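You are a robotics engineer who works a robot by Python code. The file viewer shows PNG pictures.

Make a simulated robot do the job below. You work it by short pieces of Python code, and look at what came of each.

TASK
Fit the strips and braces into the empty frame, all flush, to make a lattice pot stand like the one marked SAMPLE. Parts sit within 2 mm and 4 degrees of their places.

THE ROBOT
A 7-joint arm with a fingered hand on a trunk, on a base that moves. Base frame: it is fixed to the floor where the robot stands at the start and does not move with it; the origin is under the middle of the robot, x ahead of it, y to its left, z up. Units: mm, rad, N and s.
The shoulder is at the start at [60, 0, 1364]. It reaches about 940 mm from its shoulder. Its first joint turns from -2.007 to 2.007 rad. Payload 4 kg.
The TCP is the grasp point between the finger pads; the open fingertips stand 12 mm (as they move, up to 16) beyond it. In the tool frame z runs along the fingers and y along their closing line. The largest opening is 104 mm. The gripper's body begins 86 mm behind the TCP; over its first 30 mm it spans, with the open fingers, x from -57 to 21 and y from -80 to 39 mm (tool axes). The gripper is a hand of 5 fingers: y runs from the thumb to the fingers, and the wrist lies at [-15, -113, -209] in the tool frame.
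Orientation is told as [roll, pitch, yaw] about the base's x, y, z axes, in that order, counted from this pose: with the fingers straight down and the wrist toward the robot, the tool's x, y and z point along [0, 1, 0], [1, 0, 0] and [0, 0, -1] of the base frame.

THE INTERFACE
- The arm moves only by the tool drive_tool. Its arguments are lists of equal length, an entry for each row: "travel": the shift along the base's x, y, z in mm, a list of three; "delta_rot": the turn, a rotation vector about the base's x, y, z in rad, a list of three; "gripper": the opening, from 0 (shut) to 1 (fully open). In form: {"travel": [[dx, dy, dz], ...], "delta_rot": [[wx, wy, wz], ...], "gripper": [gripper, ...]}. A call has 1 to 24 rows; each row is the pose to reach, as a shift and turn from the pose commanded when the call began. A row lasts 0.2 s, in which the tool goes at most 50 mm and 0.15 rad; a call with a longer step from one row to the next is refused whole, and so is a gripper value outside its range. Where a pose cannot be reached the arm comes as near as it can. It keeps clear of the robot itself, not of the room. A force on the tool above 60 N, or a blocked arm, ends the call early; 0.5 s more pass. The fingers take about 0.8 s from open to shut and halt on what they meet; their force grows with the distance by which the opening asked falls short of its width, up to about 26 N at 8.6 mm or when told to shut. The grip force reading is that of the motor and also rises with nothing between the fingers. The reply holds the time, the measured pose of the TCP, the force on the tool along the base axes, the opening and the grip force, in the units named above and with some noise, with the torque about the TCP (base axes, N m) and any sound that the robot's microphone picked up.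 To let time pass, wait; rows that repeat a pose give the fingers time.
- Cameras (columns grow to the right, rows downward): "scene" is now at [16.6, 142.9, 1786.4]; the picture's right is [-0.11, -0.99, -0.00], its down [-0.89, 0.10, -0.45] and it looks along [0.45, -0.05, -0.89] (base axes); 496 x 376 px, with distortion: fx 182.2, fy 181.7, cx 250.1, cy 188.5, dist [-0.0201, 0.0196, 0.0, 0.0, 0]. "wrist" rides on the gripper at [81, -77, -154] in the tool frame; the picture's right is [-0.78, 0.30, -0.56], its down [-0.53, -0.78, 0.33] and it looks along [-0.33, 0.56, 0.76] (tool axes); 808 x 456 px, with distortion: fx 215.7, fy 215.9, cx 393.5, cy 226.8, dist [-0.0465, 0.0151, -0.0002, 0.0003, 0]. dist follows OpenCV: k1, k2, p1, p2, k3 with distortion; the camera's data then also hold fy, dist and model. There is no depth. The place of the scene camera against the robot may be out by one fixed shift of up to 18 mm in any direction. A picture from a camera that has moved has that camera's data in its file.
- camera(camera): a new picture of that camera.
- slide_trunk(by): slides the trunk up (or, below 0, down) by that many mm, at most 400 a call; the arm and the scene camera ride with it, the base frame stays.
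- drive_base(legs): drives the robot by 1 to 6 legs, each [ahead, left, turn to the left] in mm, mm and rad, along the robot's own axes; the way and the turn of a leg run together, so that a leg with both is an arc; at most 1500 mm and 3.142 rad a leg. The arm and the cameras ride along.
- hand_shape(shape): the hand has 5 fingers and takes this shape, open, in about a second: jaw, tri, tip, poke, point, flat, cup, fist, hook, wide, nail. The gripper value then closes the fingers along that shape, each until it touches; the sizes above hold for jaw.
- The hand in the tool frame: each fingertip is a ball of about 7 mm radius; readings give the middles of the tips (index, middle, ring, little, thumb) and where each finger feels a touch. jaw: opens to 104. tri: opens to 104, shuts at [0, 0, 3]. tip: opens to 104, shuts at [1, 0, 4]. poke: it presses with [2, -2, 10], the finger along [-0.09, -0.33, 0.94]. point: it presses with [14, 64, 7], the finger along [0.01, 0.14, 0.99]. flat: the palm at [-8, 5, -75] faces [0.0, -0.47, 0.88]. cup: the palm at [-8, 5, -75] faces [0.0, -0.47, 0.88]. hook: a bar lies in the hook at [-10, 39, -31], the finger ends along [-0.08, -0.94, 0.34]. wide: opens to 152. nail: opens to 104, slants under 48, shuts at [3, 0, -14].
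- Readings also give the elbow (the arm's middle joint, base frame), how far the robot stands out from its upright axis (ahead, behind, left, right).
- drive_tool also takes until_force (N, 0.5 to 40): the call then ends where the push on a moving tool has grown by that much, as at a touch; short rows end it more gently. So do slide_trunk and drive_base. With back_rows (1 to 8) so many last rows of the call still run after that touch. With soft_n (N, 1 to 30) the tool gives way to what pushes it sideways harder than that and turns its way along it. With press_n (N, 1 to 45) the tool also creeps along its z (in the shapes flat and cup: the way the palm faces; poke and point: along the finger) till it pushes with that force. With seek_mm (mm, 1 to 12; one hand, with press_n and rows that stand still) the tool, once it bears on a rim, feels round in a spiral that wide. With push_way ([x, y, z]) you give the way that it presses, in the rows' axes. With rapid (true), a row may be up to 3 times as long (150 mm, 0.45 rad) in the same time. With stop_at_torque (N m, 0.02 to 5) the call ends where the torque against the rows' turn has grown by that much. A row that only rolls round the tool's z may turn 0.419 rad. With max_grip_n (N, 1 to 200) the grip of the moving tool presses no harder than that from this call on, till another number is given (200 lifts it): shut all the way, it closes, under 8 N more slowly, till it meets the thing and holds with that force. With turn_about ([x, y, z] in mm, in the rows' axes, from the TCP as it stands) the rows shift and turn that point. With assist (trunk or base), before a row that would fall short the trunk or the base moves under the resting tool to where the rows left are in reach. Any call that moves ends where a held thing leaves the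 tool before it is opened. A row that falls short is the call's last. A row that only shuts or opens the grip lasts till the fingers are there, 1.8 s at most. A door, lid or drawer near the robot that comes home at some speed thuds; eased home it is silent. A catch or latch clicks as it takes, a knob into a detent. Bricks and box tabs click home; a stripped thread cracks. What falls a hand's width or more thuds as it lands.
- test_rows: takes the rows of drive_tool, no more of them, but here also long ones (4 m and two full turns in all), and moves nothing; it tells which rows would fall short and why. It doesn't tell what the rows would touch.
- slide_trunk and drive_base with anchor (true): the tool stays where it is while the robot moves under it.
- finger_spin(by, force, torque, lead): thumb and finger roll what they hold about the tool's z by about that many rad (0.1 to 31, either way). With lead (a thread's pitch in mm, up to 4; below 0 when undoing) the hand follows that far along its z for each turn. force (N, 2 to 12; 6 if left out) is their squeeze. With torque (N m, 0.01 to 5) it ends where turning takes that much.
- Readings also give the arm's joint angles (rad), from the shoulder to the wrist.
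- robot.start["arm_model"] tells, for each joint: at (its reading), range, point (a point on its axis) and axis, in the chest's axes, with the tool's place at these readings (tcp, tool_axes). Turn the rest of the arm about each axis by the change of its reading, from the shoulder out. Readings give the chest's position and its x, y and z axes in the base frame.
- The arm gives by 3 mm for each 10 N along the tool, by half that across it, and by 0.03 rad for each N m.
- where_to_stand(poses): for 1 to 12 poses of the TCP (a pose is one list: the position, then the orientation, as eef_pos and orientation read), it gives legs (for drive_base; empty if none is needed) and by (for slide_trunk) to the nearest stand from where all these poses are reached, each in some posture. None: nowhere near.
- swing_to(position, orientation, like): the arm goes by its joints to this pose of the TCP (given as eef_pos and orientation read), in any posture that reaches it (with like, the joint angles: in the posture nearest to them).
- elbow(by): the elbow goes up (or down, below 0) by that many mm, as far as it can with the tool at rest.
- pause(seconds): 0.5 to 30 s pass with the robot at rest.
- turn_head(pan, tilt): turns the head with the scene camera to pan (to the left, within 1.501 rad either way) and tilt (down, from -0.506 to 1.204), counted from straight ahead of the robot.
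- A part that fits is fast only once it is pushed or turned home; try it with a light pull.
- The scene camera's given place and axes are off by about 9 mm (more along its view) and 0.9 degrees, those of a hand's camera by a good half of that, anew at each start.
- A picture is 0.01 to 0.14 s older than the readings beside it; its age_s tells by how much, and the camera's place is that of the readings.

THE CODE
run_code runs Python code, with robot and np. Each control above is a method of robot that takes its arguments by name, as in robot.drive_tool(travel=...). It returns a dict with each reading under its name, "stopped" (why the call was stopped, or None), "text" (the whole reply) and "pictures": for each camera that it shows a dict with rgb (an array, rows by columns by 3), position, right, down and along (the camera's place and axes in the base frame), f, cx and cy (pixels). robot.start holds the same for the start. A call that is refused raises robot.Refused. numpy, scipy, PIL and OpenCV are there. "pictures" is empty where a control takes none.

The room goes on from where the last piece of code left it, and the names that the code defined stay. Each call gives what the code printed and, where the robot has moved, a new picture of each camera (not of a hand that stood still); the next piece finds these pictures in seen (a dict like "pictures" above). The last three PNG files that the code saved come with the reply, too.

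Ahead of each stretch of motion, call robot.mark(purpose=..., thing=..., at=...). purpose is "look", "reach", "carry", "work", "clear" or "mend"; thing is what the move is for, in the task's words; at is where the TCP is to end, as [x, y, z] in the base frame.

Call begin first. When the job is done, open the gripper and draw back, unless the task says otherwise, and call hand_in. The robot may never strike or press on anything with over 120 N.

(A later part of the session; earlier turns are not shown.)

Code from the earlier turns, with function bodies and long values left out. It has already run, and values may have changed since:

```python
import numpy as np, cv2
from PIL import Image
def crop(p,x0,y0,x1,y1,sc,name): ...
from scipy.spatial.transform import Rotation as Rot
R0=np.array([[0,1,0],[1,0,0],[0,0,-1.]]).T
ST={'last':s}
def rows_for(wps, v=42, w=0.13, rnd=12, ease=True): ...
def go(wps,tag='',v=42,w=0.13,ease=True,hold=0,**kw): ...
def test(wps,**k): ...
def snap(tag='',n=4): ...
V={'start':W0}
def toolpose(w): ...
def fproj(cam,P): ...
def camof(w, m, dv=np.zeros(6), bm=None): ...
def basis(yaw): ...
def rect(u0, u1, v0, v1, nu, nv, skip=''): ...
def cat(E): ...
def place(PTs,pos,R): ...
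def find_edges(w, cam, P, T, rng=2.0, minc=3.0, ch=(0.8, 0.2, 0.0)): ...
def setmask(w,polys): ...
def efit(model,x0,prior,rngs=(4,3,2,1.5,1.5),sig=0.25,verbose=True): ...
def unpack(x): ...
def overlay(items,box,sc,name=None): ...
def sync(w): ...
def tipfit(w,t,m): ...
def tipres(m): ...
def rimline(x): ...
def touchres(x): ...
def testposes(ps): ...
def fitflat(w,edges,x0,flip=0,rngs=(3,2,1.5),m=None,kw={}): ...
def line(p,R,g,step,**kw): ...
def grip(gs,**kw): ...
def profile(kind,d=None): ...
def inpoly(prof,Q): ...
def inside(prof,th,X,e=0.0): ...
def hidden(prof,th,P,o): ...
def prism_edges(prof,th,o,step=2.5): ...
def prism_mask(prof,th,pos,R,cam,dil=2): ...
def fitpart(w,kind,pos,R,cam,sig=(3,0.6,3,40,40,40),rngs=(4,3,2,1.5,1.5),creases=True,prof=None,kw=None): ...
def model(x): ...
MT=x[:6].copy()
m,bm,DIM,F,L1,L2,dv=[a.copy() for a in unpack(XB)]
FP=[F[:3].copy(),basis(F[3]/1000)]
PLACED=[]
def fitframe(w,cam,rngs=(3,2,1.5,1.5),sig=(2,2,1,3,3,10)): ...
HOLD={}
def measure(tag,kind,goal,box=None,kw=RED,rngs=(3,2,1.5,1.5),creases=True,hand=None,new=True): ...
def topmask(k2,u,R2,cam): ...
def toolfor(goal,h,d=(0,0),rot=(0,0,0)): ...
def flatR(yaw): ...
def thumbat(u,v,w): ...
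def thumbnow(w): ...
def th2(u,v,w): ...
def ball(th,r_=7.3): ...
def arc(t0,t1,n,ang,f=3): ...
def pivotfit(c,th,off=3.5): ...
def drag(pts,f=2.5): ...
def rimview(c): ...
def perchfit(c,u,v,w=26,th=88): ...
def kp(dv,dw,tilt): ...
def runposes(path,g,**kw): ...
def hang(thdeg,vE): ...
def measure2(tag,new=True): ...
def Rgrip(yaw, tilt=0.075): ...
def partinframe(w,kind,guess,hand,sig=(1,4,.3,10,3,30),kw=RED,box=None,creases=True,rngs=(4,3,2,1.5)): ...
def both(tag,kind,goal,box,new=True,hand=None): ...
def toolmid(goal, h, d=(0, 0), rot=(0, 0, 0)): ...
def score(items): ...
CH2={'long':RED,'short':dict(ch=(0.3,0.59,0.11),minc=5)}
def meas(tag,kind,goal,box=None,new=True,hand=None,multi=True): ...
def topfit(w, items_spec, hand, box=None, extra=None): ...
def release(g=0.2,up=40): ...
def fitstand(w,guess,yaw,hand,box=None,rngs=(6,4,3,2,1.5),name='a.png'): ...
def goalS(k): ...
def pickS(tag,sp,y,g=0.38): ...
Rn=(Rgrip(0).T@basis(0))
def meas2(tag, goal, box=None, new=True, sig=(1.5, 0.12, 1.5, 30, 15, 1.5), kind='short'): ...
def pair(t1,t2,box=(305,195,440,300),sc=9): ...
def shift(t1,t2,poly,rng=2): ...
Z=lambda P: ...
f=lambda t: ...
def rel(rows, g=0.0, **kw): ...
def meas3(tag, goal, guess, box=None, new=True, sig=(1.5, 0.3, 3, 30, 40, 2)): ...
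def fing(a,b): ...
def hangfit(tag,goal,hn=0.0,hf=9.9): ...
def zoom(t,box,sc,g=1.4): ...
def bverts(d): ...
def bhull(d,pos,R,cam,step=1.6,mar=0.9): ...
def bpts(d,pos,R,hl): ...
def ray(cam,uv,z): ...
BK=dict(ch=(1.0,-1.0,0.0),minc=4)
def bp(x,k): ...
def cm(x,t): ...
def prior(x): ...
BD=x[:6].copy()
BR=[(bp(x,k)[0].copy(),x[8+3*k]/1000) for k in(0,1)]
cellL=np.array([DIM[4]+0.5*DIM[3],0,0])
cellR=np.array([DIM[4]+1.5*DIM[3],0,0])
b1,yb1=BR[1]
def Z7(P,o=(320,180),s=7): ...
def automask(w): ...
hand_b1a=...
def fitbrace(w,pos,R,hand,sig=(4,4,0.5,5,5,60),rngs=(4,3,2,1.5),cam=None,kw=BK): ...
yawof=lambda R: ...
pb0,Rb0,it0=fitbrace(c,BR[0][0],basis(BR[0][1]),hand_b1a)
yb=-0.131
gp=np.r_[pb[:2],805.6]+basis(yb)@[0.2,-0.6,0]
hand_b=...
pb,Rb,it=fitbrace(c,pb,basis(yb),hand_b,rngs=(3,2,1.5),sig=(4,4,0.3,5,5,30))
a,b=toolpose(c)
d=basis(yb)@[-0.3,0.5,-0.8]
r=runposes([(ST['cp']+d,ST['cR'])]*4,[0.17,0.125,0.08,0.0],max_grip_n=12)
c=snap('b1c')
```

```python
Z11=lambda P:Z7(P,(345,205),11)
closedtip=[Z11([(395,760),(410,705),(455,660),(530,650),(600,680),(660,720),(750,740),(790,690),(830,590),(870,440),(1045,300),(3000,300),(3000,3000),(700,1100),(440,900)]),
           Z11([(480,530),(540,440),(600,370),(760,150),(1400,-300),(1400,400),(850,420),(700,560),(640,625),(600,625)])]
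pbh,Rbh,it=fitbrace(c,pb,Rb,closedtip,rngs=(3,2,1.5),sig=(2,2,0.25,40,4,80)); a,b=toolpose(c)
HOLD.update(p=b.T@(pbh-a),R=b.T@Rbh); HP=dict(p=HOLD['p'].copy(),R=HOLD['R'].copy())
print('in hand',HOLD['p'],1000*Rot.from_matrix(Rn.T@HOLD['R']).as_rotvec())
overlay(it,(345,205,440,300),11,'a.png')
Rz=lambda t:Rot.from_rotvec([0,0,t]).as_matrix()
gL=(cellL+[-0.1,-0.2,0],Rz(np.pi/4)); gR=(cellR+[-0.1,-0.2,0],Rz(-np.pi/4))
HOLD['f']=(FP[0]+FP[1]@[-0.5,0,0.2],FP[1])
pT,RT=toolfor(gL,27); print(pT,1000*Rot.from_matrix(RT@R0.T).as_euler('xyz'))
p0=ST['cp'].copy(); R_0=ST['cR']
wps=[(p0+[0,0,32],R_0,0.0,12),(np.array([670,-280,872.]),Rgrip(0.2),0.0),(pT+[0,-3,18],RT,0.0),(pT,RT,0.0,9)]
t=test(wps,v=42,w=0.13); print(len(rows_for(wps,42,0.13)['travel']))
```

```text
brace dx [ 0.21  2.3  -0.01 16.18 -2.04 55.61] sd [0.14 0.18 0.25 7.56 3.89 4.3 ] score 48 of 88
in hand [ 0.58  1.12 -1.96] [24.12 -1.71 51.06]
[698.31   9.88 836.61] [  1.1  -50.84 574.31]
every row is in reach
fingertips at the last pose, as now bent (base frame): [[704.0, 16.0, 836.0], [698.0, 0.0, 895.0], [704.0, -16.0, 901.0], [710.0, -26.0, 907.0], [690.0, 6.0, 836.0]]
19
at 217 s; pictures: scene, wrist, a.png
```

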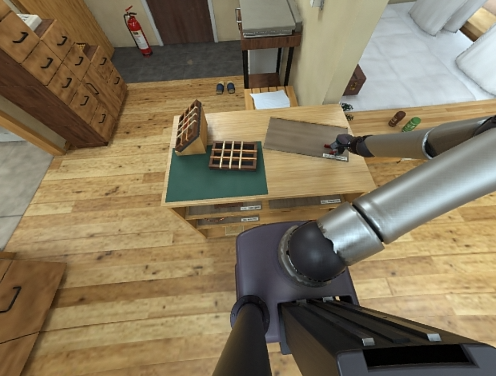

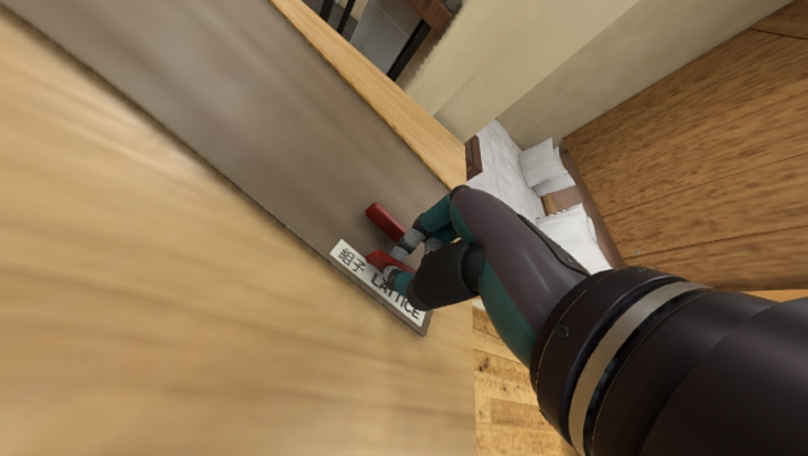

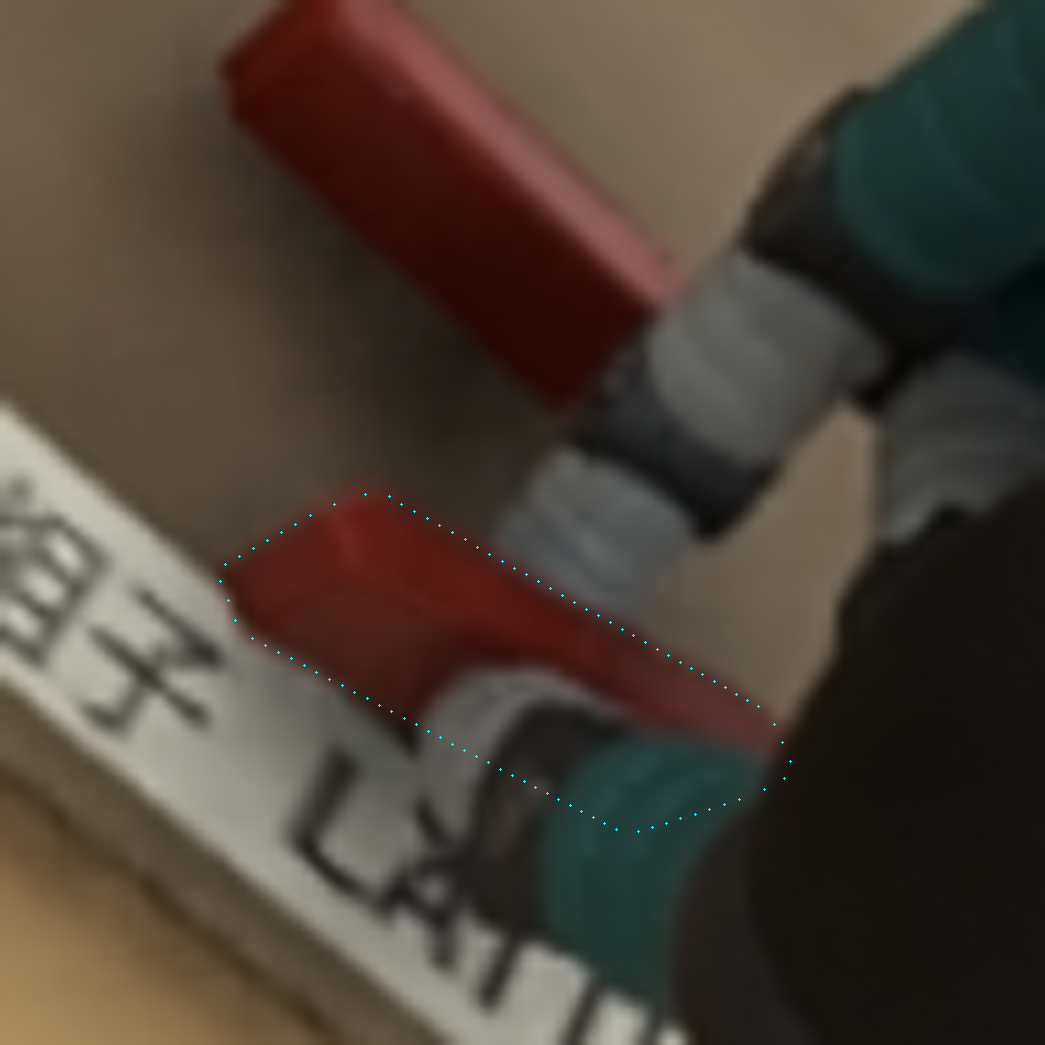

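```python
s=V['sample']; print(np.asarray(s['rgb']).shape,s['position'],s['along'],s['right'])
Image.fromarray(np.asarray(s['rgb']).clip(0,255).astype(np.uint8)).save('a.png')
sc=seen['scene']; crop(sc,165,90,275,185,10,'b.png')
```

```text
(456, 808, 3) [ 696.   263.8 1221.6] [ 0.21 -0.61 -0.76] [-0.27 -0.78  0.56]
at 217 s; pictures: a.png, b.png
```

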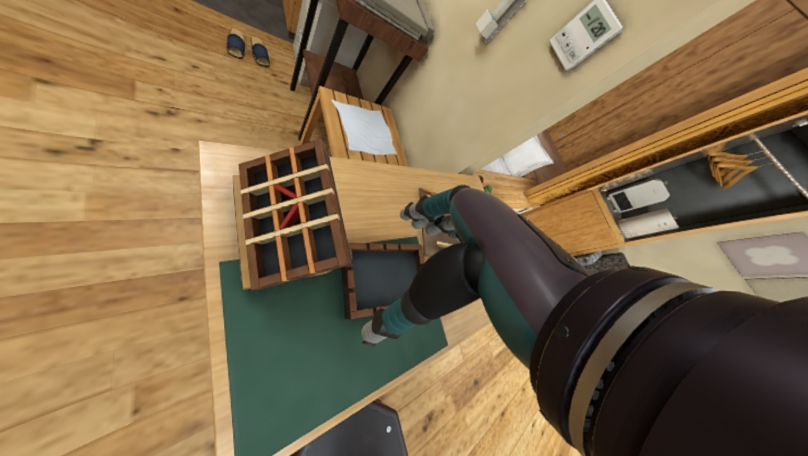

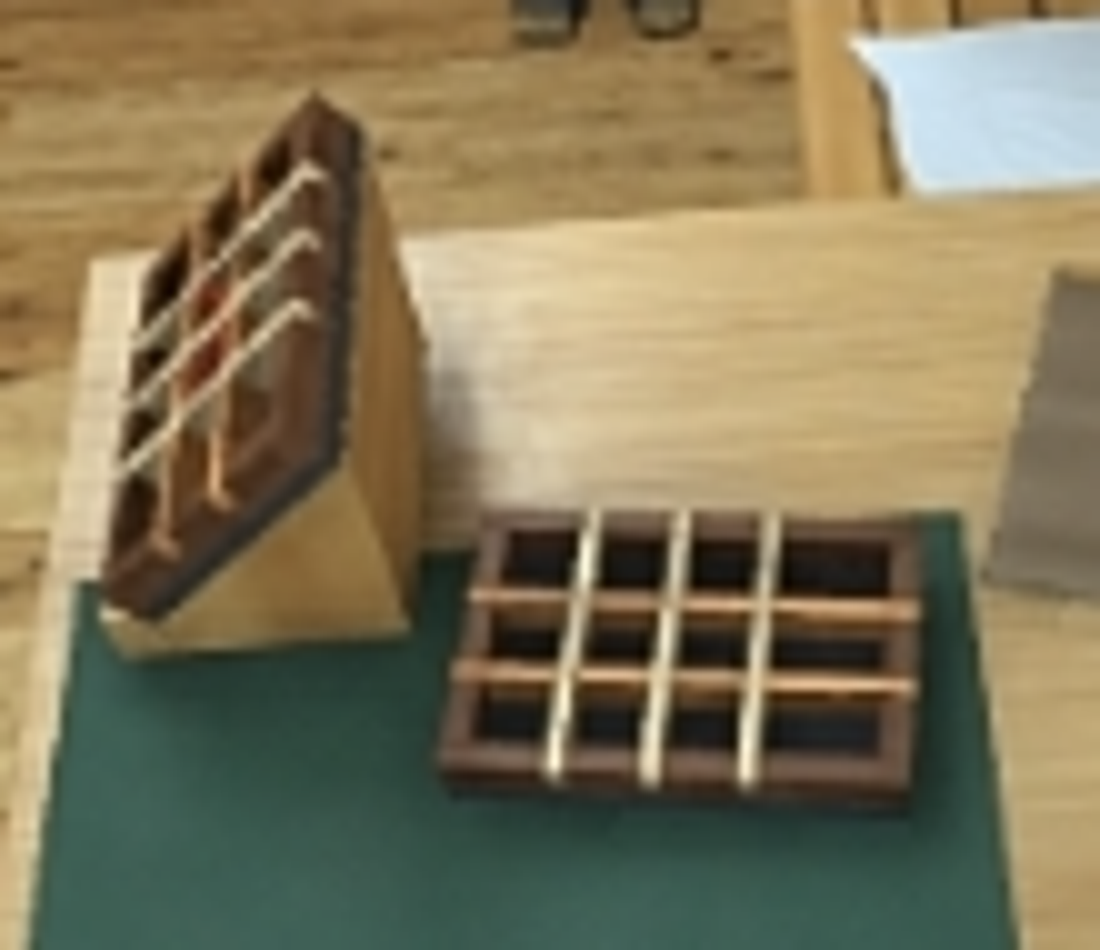

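```python
def latmask(cam,dil=2):
    m=np.zeros((456,808),np.uint8)
    for k2,u,R2 in PLACED: m|=topmask(k2,u,R2,cam)
    return m
def bmask(pos,R,cam,dil=2):
    q=fproj(cam,bverts(BD)@R.T+pos); m=np.zeros((456,808),np.uint8); cv2.fillConvexPoly(m,cv2.convexHull(np.round(q).astype(np.int32)),1)
    return cv2.dilate(m,np.ones((2*dil+1,2*dil+1),np.uint8))
bias=lambda g:tuple(20*g[1][:,0])
pT,RT=toolmid(gL,26,rot=bias(gL))
wps=[(p0+[0,0,32],R_0,0.0,12),(np.array([670,-280,872.]),Rgrip(0.2),0.0),(pT+[0,-3,18],RT,0.0),(pT,RT,0.0,9)]
robot.mark(purpose='carry',thing='first brace',at=[float(v) for v in pT-[0,0,24]])
r=go(wps); print(r.get('touch'))
c=snap('b1d'); sync(c)
Image.fromarray(zoom('b1d',(345,205,440,300),11,1.2)).save('b.png')
```

```text
t 222.0 stop None pos [697.4, 10.1, 836.3] ori [-0.003, -0.07, 0.569] F [-0.9, 0.3, -0.7] T [0.02, -0.01, -0.05] w 11.4 gf 12.5
[[0.6, 4.1, 2.3], None, None, None, [1.3, -3.9, 1.8]]
tool [698.82  10.62 836.54] [ -2.33 -73.6  569.52]
at 222 s; pictures: scene, wrist, b.png
```

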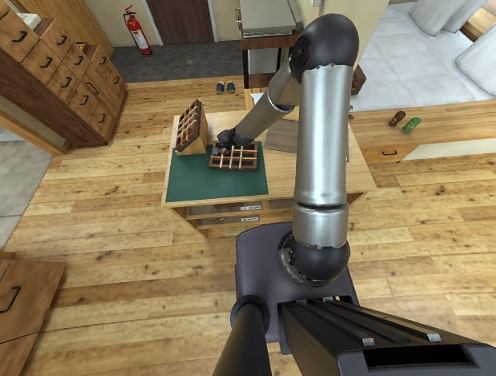

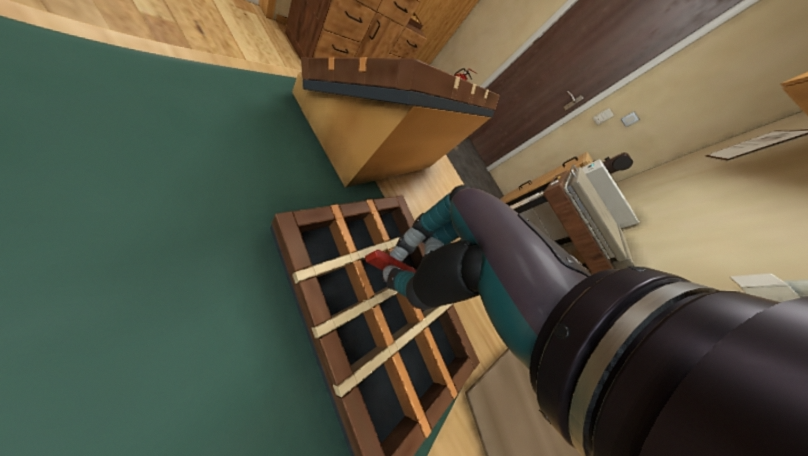

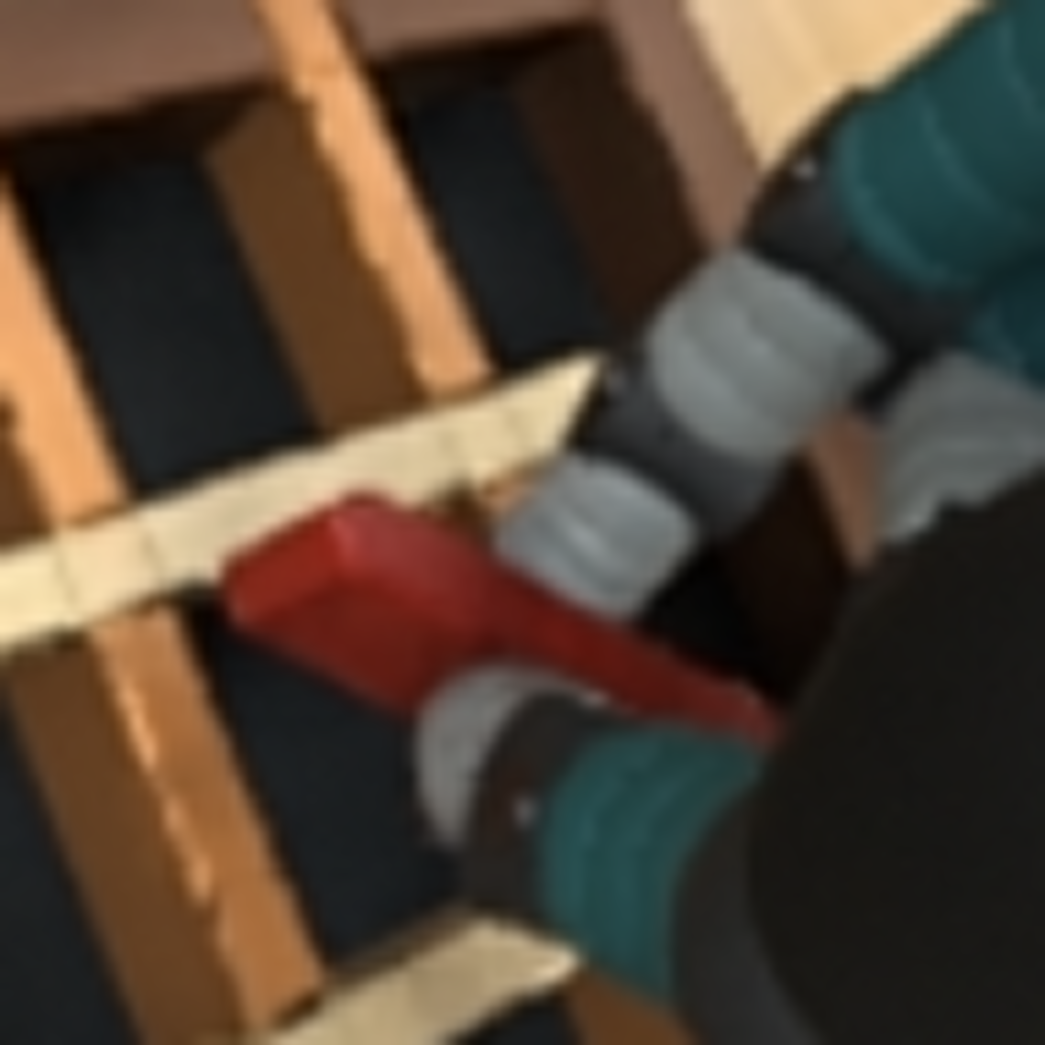

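```python
BK2=dict(ch=(1.0,-1.6,0.0),minc=4)
def cellfit(w,cam,fp,fR,k,m0):
    # the four strips round middle cell k: their places across, from their top edges near the cell
    pi,s0,th=DIM[3],DIM[4],DIM[6]; h=th/2; uc=s0+(k+.5)*pi; out={}; its=[]; w['mask']=m0
    specs={'left':(0,s0+k*pi),'right':(0,s0+(k+1)*pi),'near':(1,-pi/2),'far':(1,pi/2)}
    for nm,(ax,cc) in specs.items():
        E=[]
        if ax==0:
            for v0,v1 in((-60,-pi/2-h),(-pi/2+h,pi/2-h),(pi/2+h,60)): E+=rect(cc-h,cc+h,v0,v1,4,16,'nf')
        else:
            for j in(-1,0,1): E+=rect(uc+j*pi-pi/2+h,uc+j*pi+pi/2-h,cc-h,cc+h,16,4,'lr')
        P,T=cat(E); e=np.eye(3)[ax]; l=P[:,1] if ax==0 else P[:,0]-uc
        mod=lambda x:[(w,cam,*place((P+np.outer(x[0]+x[1]/1000*l,e),T),fp,fR),CH2['short' if ax==0 else 'long'])]
        x,sd,obs=efit(mod,np.zeros(2),lambda x:x/[.6,4],rngs=(2,1.5,1.2),verbose=False); out[nm]=x[0]; its+=mod(x)
    print('walls',{a:round(b,2) for a,b in out.items()})
    return np.array([uc+(out['left']+out['right'])/2,(out['near']+out['far'])/2,0]),its
def measB(tag,goal,k,box=(330,205,450,320),new=True,sig=(1.5,0.15,1.0,30,12,40),done=()):
    w=snap(tag) if new else V[tag]; sync(w); cam=camof(w,MT); a,b=toolpose(w)
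    pos,R,it=fitbrace(w,a+b@HP['p'],b@HP['R'],closedtip,sig=sig,rngs=(2.5,1.5,1.2),kw=BK2)
    HOLD.update(p=b.T@(pos-a),R=b.T@R)
    m0=w['mask']|bmask(pos,R,cam)
    for g in done: m0=m0|bmask(FP[0]+FP[1]@g[0],FP[1]@g[1],cam,1)
    w['mask']=m0|latmask(cam); fp,fR,it2=fitframe(w,cam)
    cc,it3=cellfit(w,cam,fp,fR,k,m0); HOLD['f']=(fp,fR); HOLD['c']=cc
    loc=lambda q:fR.T@(pos+R@q-fp)-cc-goal[1]@q
    print('cell',cc,'OFF top',loc(np.zeros(3)),'rot (own axes)',1000*Rot.from_matrix(goal[1].T@fR.T@R).as_rotvec(),'| feet',loc(np.array([-BD[0]/2,0,-BD[2]])),loc(np.array([BD[0]/2,0,-BD[2]])))
    if box: overlay(it+it2+it3,box,min(1300/(box[2]-box[0]),1000/(box[3]-box[1])),'a.png')
measB('b1d',gL,0,new=False,sig=(1.5,0.15,1.0,30,40,40))
measB('b1d',gL,0,new=False,sig=(1.5,0.15,1.0,30,3,40))
```

```text
tool [698.82  10.62 836.54] [ -2.33 -73.6  569.52]
brace dx [  0.16   0.01  -0.02  15.18  15.56 -15.68] sd [ 0.15  0.15  0.28  7.97 15.8   9.03] score 37 of 88
edges [(129, 0.2)]
frame dx [-1.15  0.64  0.68 -1.23  1.53 -1.72] sd [0.09 0.05 0.08 1.31 1.65 0.71]
walls {'left': np.float64(-0.19), 'right': np.float64(0.16), 'near': np.float64(0.01), 'far': np.float64(-0.19)}
cell [-31.96  -0.09   0.  ] OFF top [-0.14 -0.38 26.4 ] rot (own axes) [ 37.59   9.14 -18.71] | feet [-1.1   0.34 26.65] [-0.46 -0.31 26.18]
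tool [698.82  10.62 836.54] [ -2.33 -73.6  569.52]
brace dx [  0.14   0.    -0.02  16.99   0.31 -21.92] sd [0.15 0.14 0.28 7.93 2.95 5.12] score 37 of 88
edges [(129, 0.2)]
frame dx [-1.15  0.64  0.68 -1.23  1.53 -1.72] sd [0.09 0.05 0.08 1.31 1.65 0.71]
walls {'left': np.float64(-0.19), 'right': np.float64(0.16), 'near': np.float64(0.01), 'far': np.float64(-0.19)}
cell [-31.96  -0.09   0.  ] OFF top [-0.15 -0.39 26.4 ] rot (own axes) [ 39.4   -6.04 -25.12] | feet [-1.03  0.68 26.28] [-0.17 -0.21 26.55]
at 222 s; pictures: a.png
```

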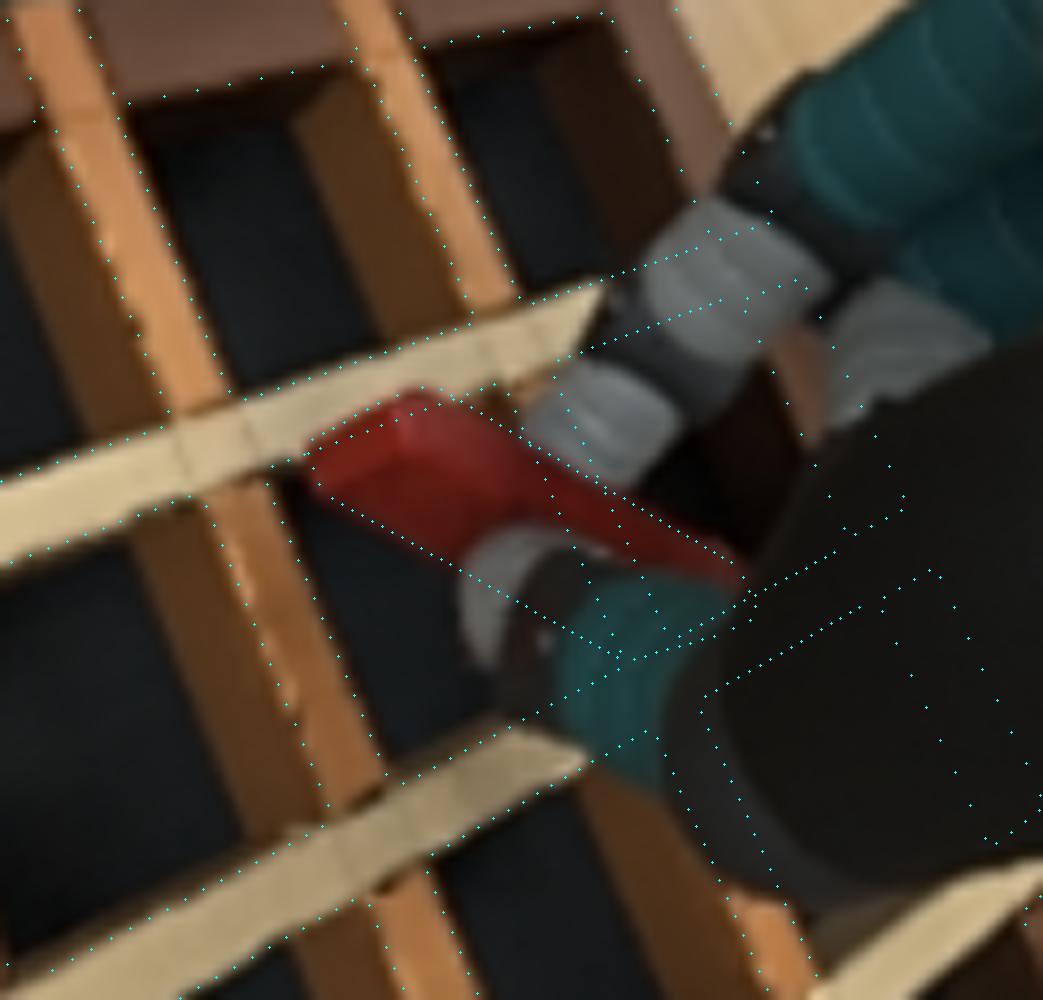

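```python
def outl(tag,H,box=(360,240,425,285),sc=18,g=1.6):
    w=V[tag]; cam=camof(w,MT); a,b=toolpose(w); pos,R=a+b@H['p'],b@H['R']
    P,T=bpts(BD,pos,R,bhull(BD,pos,R,cam,step=1.2)); im=zoom(tag,box,sc,g)
    setmask(w,closedtip); q,n,ok,amp=find_edges(w,cam,P,T,2,**BK2)
    for u in fproj(cam,P): cv2.circle(im,(int((u[0]-box[0]+.5)*sc),int((u[1]-box[1]+.5)*sc)),2,(0,255,255),-1)
    for u in q[ok]: cv2.circle(im,(int((u[0]-box[0]+.5)*sc),int((u[1]-box[1]+.5)*sc)),2,(255,255,0),-1)
    return im
Image.fromarray(outl('b1c',HP)).save('a.png'); Image.fromarray(outl('b1d',HP)).save('b.png')
```

```text
at 222 s; pictures: a.png, b.png
```

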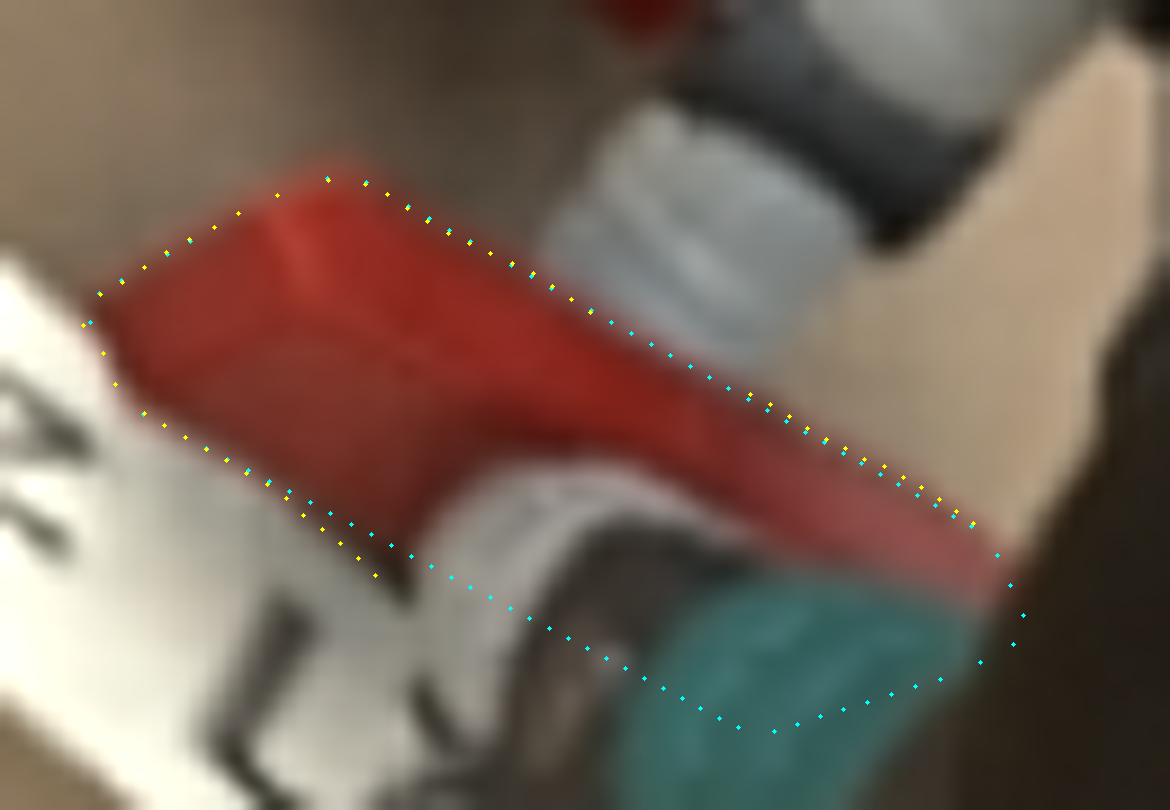

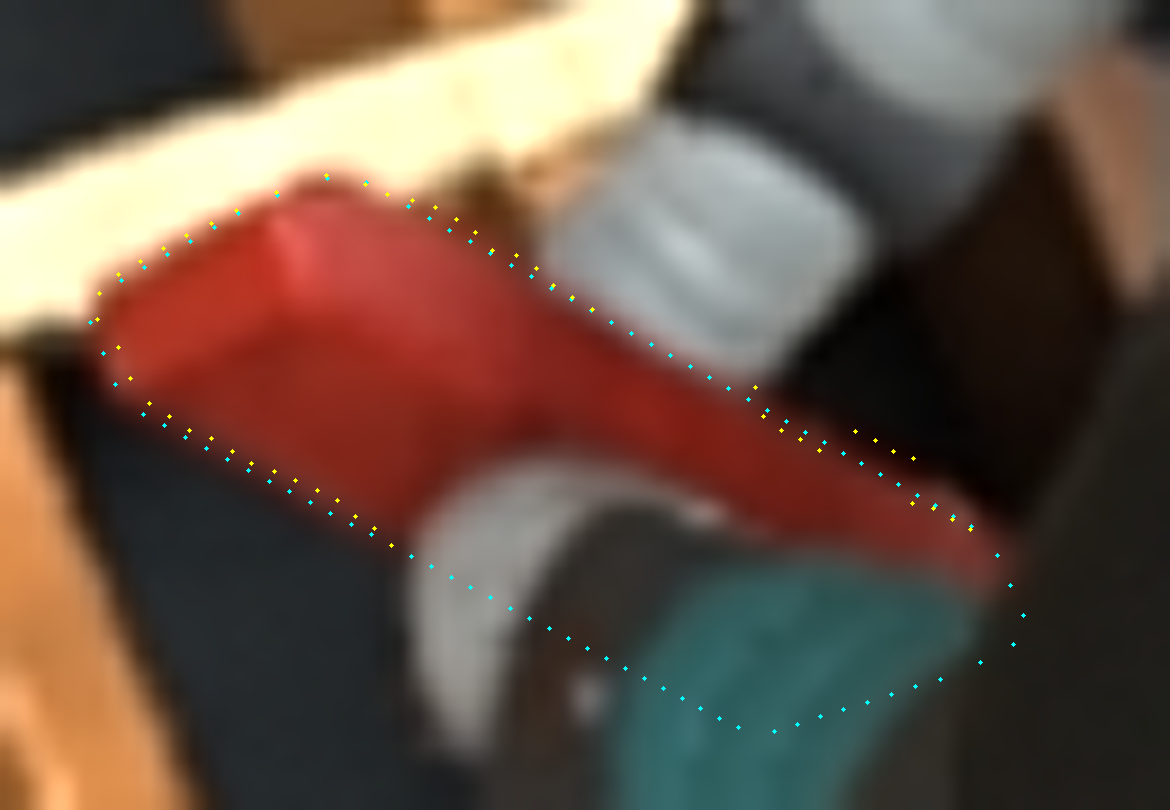

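```python
TIGHT=(0.02,0.02,0.02,0.5,0.5,0.5)
measB('b1d',gL,0,new=False,sig=TIGHT,box=None)
gL=(HOLD['c'].copy(),gL[1])
p,R=toolmid(gL,21.8,rot=bias(gL)); print(p-ST['cp'])
r=line(p,R,0.0,1.3,first=2,until_force=2.5)
measB('b1e',gL,0,sig=TIGHT)
```

```text
tool [698.82  10.62 836.54] [ -2.33 -73.6  569.52]
brace dx [-0.01  0.02  0.01  0.16  0.14 -0.3 ] sd [0.02 0.02 0.02 0.5  0.5  0.5 ] score 28 of 88
edges [(129, 0.2)]
frame dx [-1.15  0.64  0.68 -1.23  1.53 -1.72] sd [0.09 0.05 0.08 1.31 1.65 0.71]
walls {'left': np.float64(-0.2), 'right': np.float64(0.16), 'near': np.float64(0.01), 'far': np.float64(-0.19)}
cell [-31.96  -0.09   0.  ] OFF top [-0.26 -0.48 26.42] rot (own axes) [22.5  -6.42 -3.56] | feet [-0.55 -0.02 26.27] [-0.42 -0.15 26.58]
[ 0.26 -0.44 -4.62]
t 223.1 stop None pos [698.0, 8.1, 832.1] ori [0.008, -0.069, 0.577] F [-0.3, 0.2, -0.3] T [-0.04, 0.0, 0.0] w 7.8 gf 11.8
tool [699.81   7.93 832.93] [  9.05 -70.37 578.59]
brace dx [-0.    0.01  0.    0.05  0.04 -0.1 ] sd [0.02 0.02 0.02 0.5  0.5  0.5 ] score 16 of 88
edges [(126, 0.19)]
frame dx [ 0.03  0.7   0.51 -1.57  1.62 -0.32] sd [0.09 0.05 0.07 1.37 1.72 0.71]
walls {'left': np.float64(-0.28), 'right': np.float64(0.05), 'near': np.float64(-0.04), 'far': np.float64(-0.17)}
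cell [-32.06  -0.11   0.  ] OFF top [ 1.16  0.92 22.99] rot (own axes) [19.9   4.77  5.  ] | feet [ 0.91  1.04 23.11] [ 0.73  1.22 22.88]
at 223 s; pictures: scene, wrist, a.png
```

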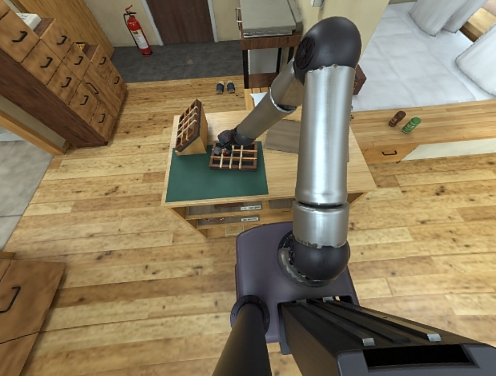

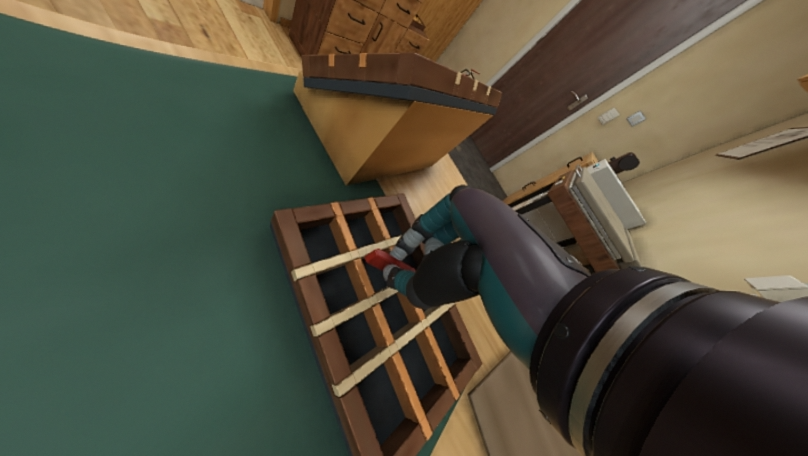

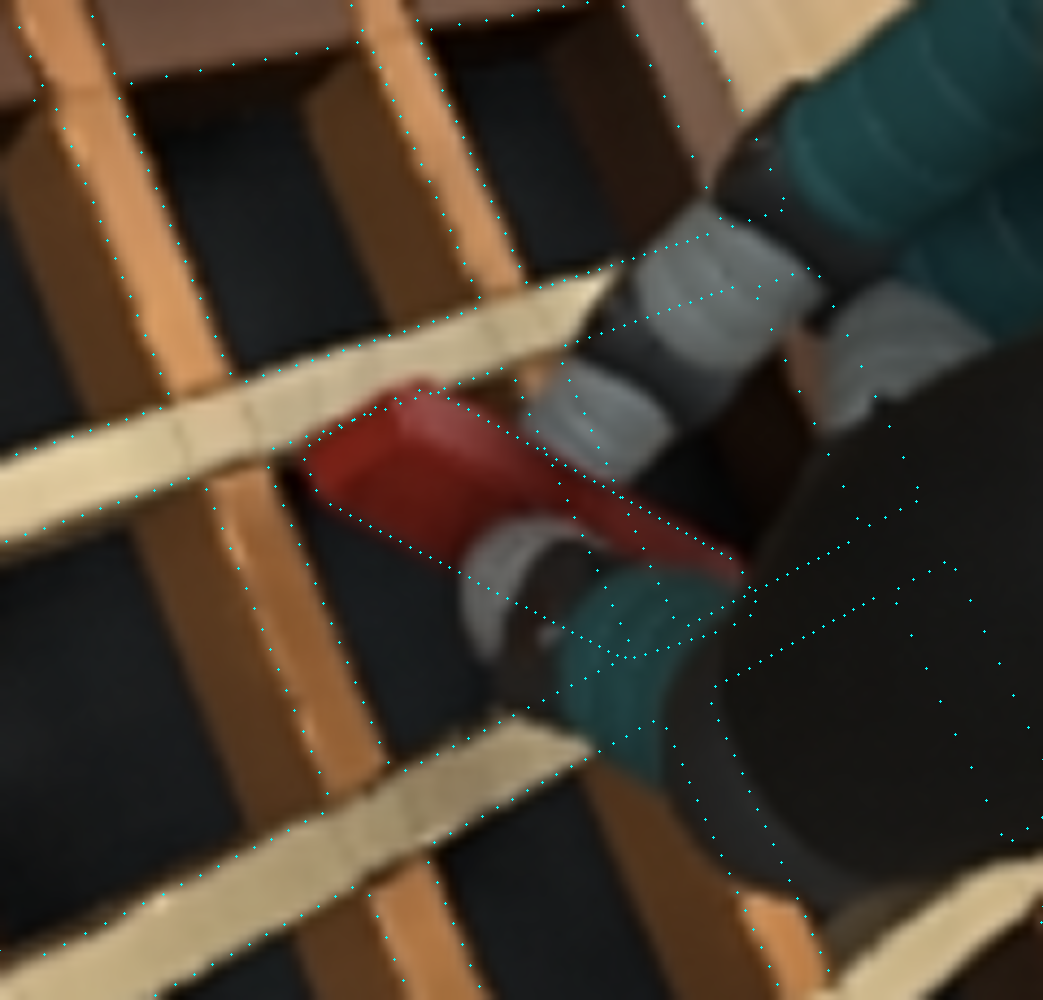

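```python
print(r['fingertips'],r['touch'])
Image.fromarray(outl('b1e',HP,g=1.2)).save('b.png'); Image.fromarray(outl('b1d',HP,g=1.2)).save('c.png')
BK2=dict(ch=(1.0,-1.15,0.0),minc=4)
measB('b1d',gL,0,new=False,sig=(1.5,0.5,1.0,60,40,60),box=None)
measB('b1e',gL,0,new=False,sig=(1.5,0.5,1.0,60,40,60))
```

```text
[[0.6, 9.0, 4.2], [-8.8, -1.9, -59.0], [-24.4, -3.4, -64.9], [-37.1, -5.5, -71.4], [1.1, -7.2, 1.9]] [[0.8, 5.1, 3.4], None, None, None, [1.0, -3.3, 2.3]]
tool [698.82  10.62 836.54] [ -2.33 -73.6  569.52]
brace dx [-0.3   0.09  0.27  5.72 -4.03  4.78] sd [ 0.27  0.38  0.62  8.48 15.24  8.47] score 44 of 88
edges [(129, 0.2)]
frame dx [-1.15  0.64  0.68 -1.23  1.53 -1.72] sd [0.09 0.05 0.08 1.31 1.65 0.71]
walls {'left': np.float64(-0.2), 'right': np.float64(0.16), 'near': np.float64(0.01), 'far': np.float64(-0.19)}
cell [-31.96  -0.09   0.  ] OFF top [-0.52 -0.64 26.68] rot (own axes) [ 28.04 -10.66   1.5 ] | feet [-0.73 -0.14 26.43] [-0.78 -0.09 26.96]
tool [699.81   7.93 832.93] [  9.05 -70.37 578.59]
brace dx [ -1.06   0.48   1.58 -84.12  17.45  10.22] sd [ 0.26  0.38  0.62 10.35 15.11  9.12] score 41 of 89
edges [(126, 0.19)]
frame dx [ 0.03  0.7   0.51 -1.57  1.62 -0.32] sd [0.09 0.05 0.07 1.37 1.72 0.71]
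walls {'left': np.float64(-0.29), 'right': np.float64(0.05), 'near': np.float64(-0.04), 'far': np.float64(-0.17)}
cell [-32.06  -0.11   0.  ] OFF top [ 0.1   0.49 24.58] rot (own axes) [-64.29  21.85  15.69] | feet [ 0.96 -0.94 25.18] [ 0.43 -0.44 24.08]
at 223 s; pictures: b.png, c.png, a.png
```

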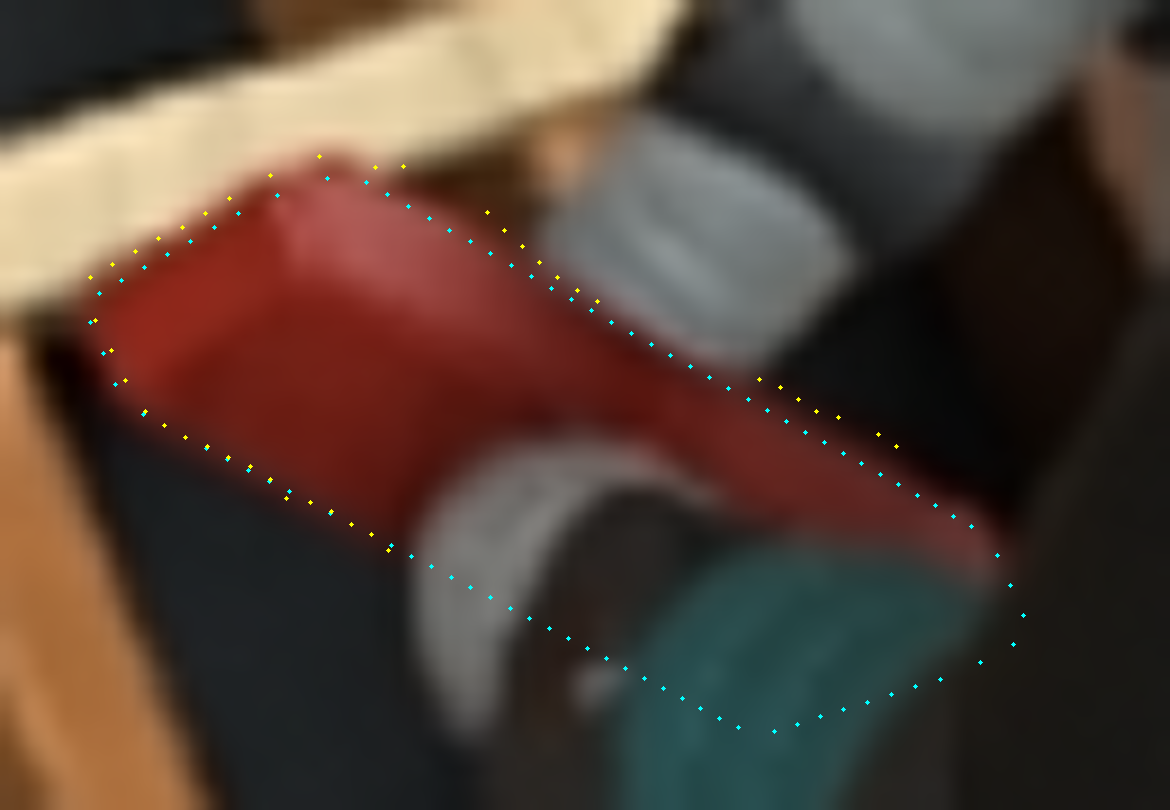

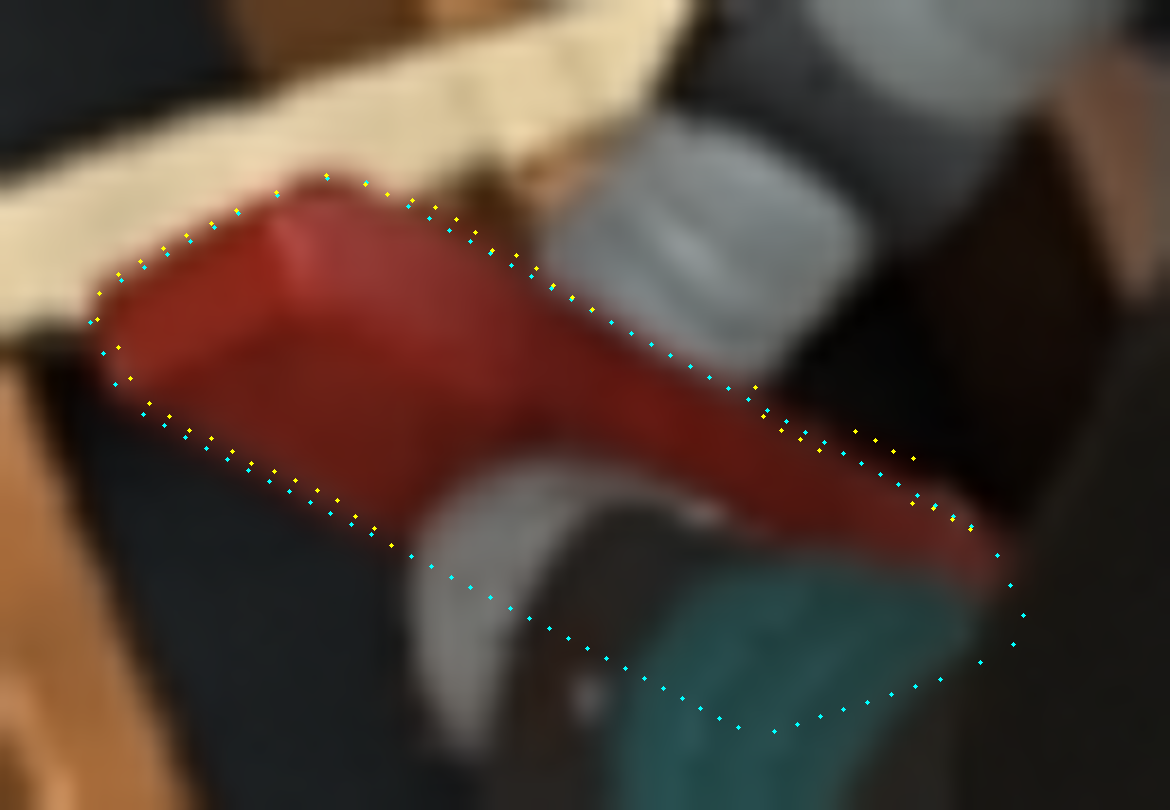

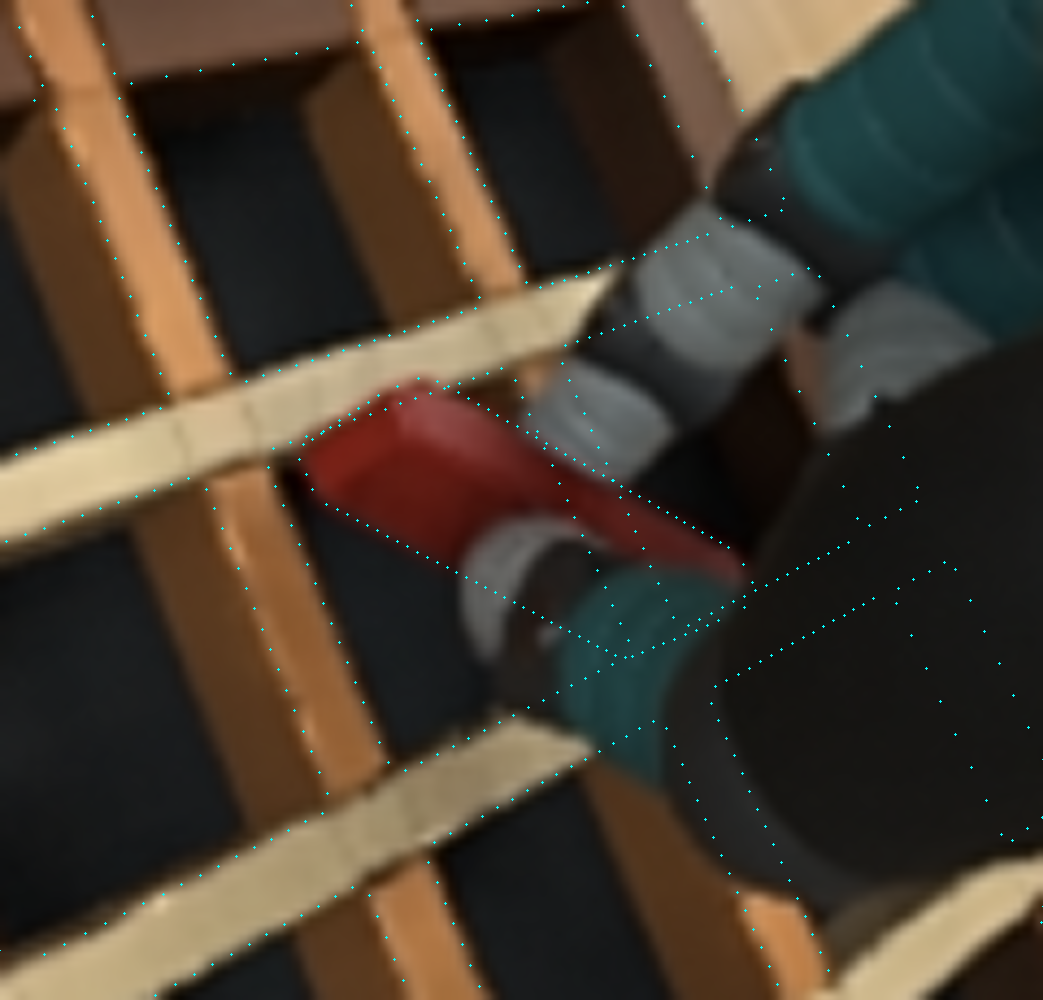

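```python
HP0=dict(HP)
HP=dict(p=HP0['p']+[0.3,1.1,0.5],R=HP0['R']@Rot.from_rotvec([-0.08,0,0]).as_matrix())
measB('b1e',gL,0,new=False,sig=(1.5,0.35,0.35,60,12,60),box=None)
HP=dict(p=HOLD['p'].copy(),R=HOLD['R'].copy()); print(HP['p'])
gL=(np.array([-32.0,-0.1,0]),gL[1])
p,R=toolmid(gL,21.3,rot=bias(gL)); print(p-ST['cp'],1000*Rot.from_matrix(R@ST['cR'].T).as_rotvec())
```

```text
tool [699.81   7.93 832.93] [  9.05 -70.37 578.59]
brace dx [ -0.17   0.35   0.34 -16.39   5.69   6.36] sd [0.16 0.22 0.28 9.88 9.87 7.53] score 39 of 88
edges [(126, 0.19)]
frame dx [ 0.03  0.7   0.51 -1.57  1.62 -0.32] sd [0.09 0.05 0.07 1.37 1.72 0.71]
walls {'left': np.float64(-0.28), 'right': np.float64(0.05), 'near': np.float64(-0.04), 'far': np.float64(-0.17)}
cell [-32.06  -0.11   0.  ] OFF top [-0.21  1.69 22.88] rot (own axes) [-76.53  10.35  11.51] | feet [ 0.9   0.32 23.2 ] [ 0.51  0.7  22.67]
[ 1.08  2.61 -1.74]
[-1.73  0.01 -1.8 ] [ 48.18 -84.25 -11.84]
at 223 s; pictures: none, as the robot has not moved
```

```python
p,R=toolmid(gL,21.8,rot=tuple(12*gL[1][:,0]))
n=3; p0,R_0=ST['cp'].copy(),ST['cR'].copy(); wv=Rot.from_matrix(R@R_0.T).as_rotvec()
r=runposes([(p0+(p-p0)*f,Rot.from_rotvec(wv*f).as_matrix()@R_0) for f in(0.3,0.7,1.0)],0.0,until_force=2.5); print(r['fingertips'],r['touch'])
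measB('b1f',gL,0,sig=(1.5,0.35,0.35,60,12,60))
Image.fromarray(outl('b1f',HP,g=1.2)).save('b.png')
```

```text
t 224.1 stop None pos [697.4, 8.6, 831.8] ori [0.001, -0.156, 0.568] F [-0.4, -0.1, -0.7] T [0.01, 0.02, 0.0] w 8.6 gf 12.2
[[1.0, 9.5, 2.8], [-8.8, -1.9, -59.0], [-24.4, -3.4, -64.9], [-37.1, -5.5, -71.4], [0.2, -9.1, 1.4]] [[0.8, 5.4, 3.3], None, None, None, [1.3, -2.5, 2.1]]
tool [698.46   9.82 831.81] [   1.87 -154.89  568.89]
brace dx [ 0.28 -0.23 -0.15 15.45 -3.16 -4.05] sd [0.16 0.22 0.28 9.65 9.63 7.24] score 41 of 88
edges [(128, 0.2)]
frame dx [-1.72  0.18  0.23 -0.7  -1.17 -1.23] sd [0.1  0.06 0.07 1.38 1.69 0.79]
walls {'left': np.float64(-0.07), 'right': np.float64(0.36), 'near': np.float64(-0.02), 'far': np.float64(-0.32)}
cell [-31.8   -0.17   0.  ] OFF top [ 0.17  0.56 22.16] rot (own axes) [24.33 -1.74 -1.98] | feet [-0.17  0.96 22.12] [-0.11  0.89 22.21]
at 224 s; pictures: scene, wrist, a.png, b.png
```

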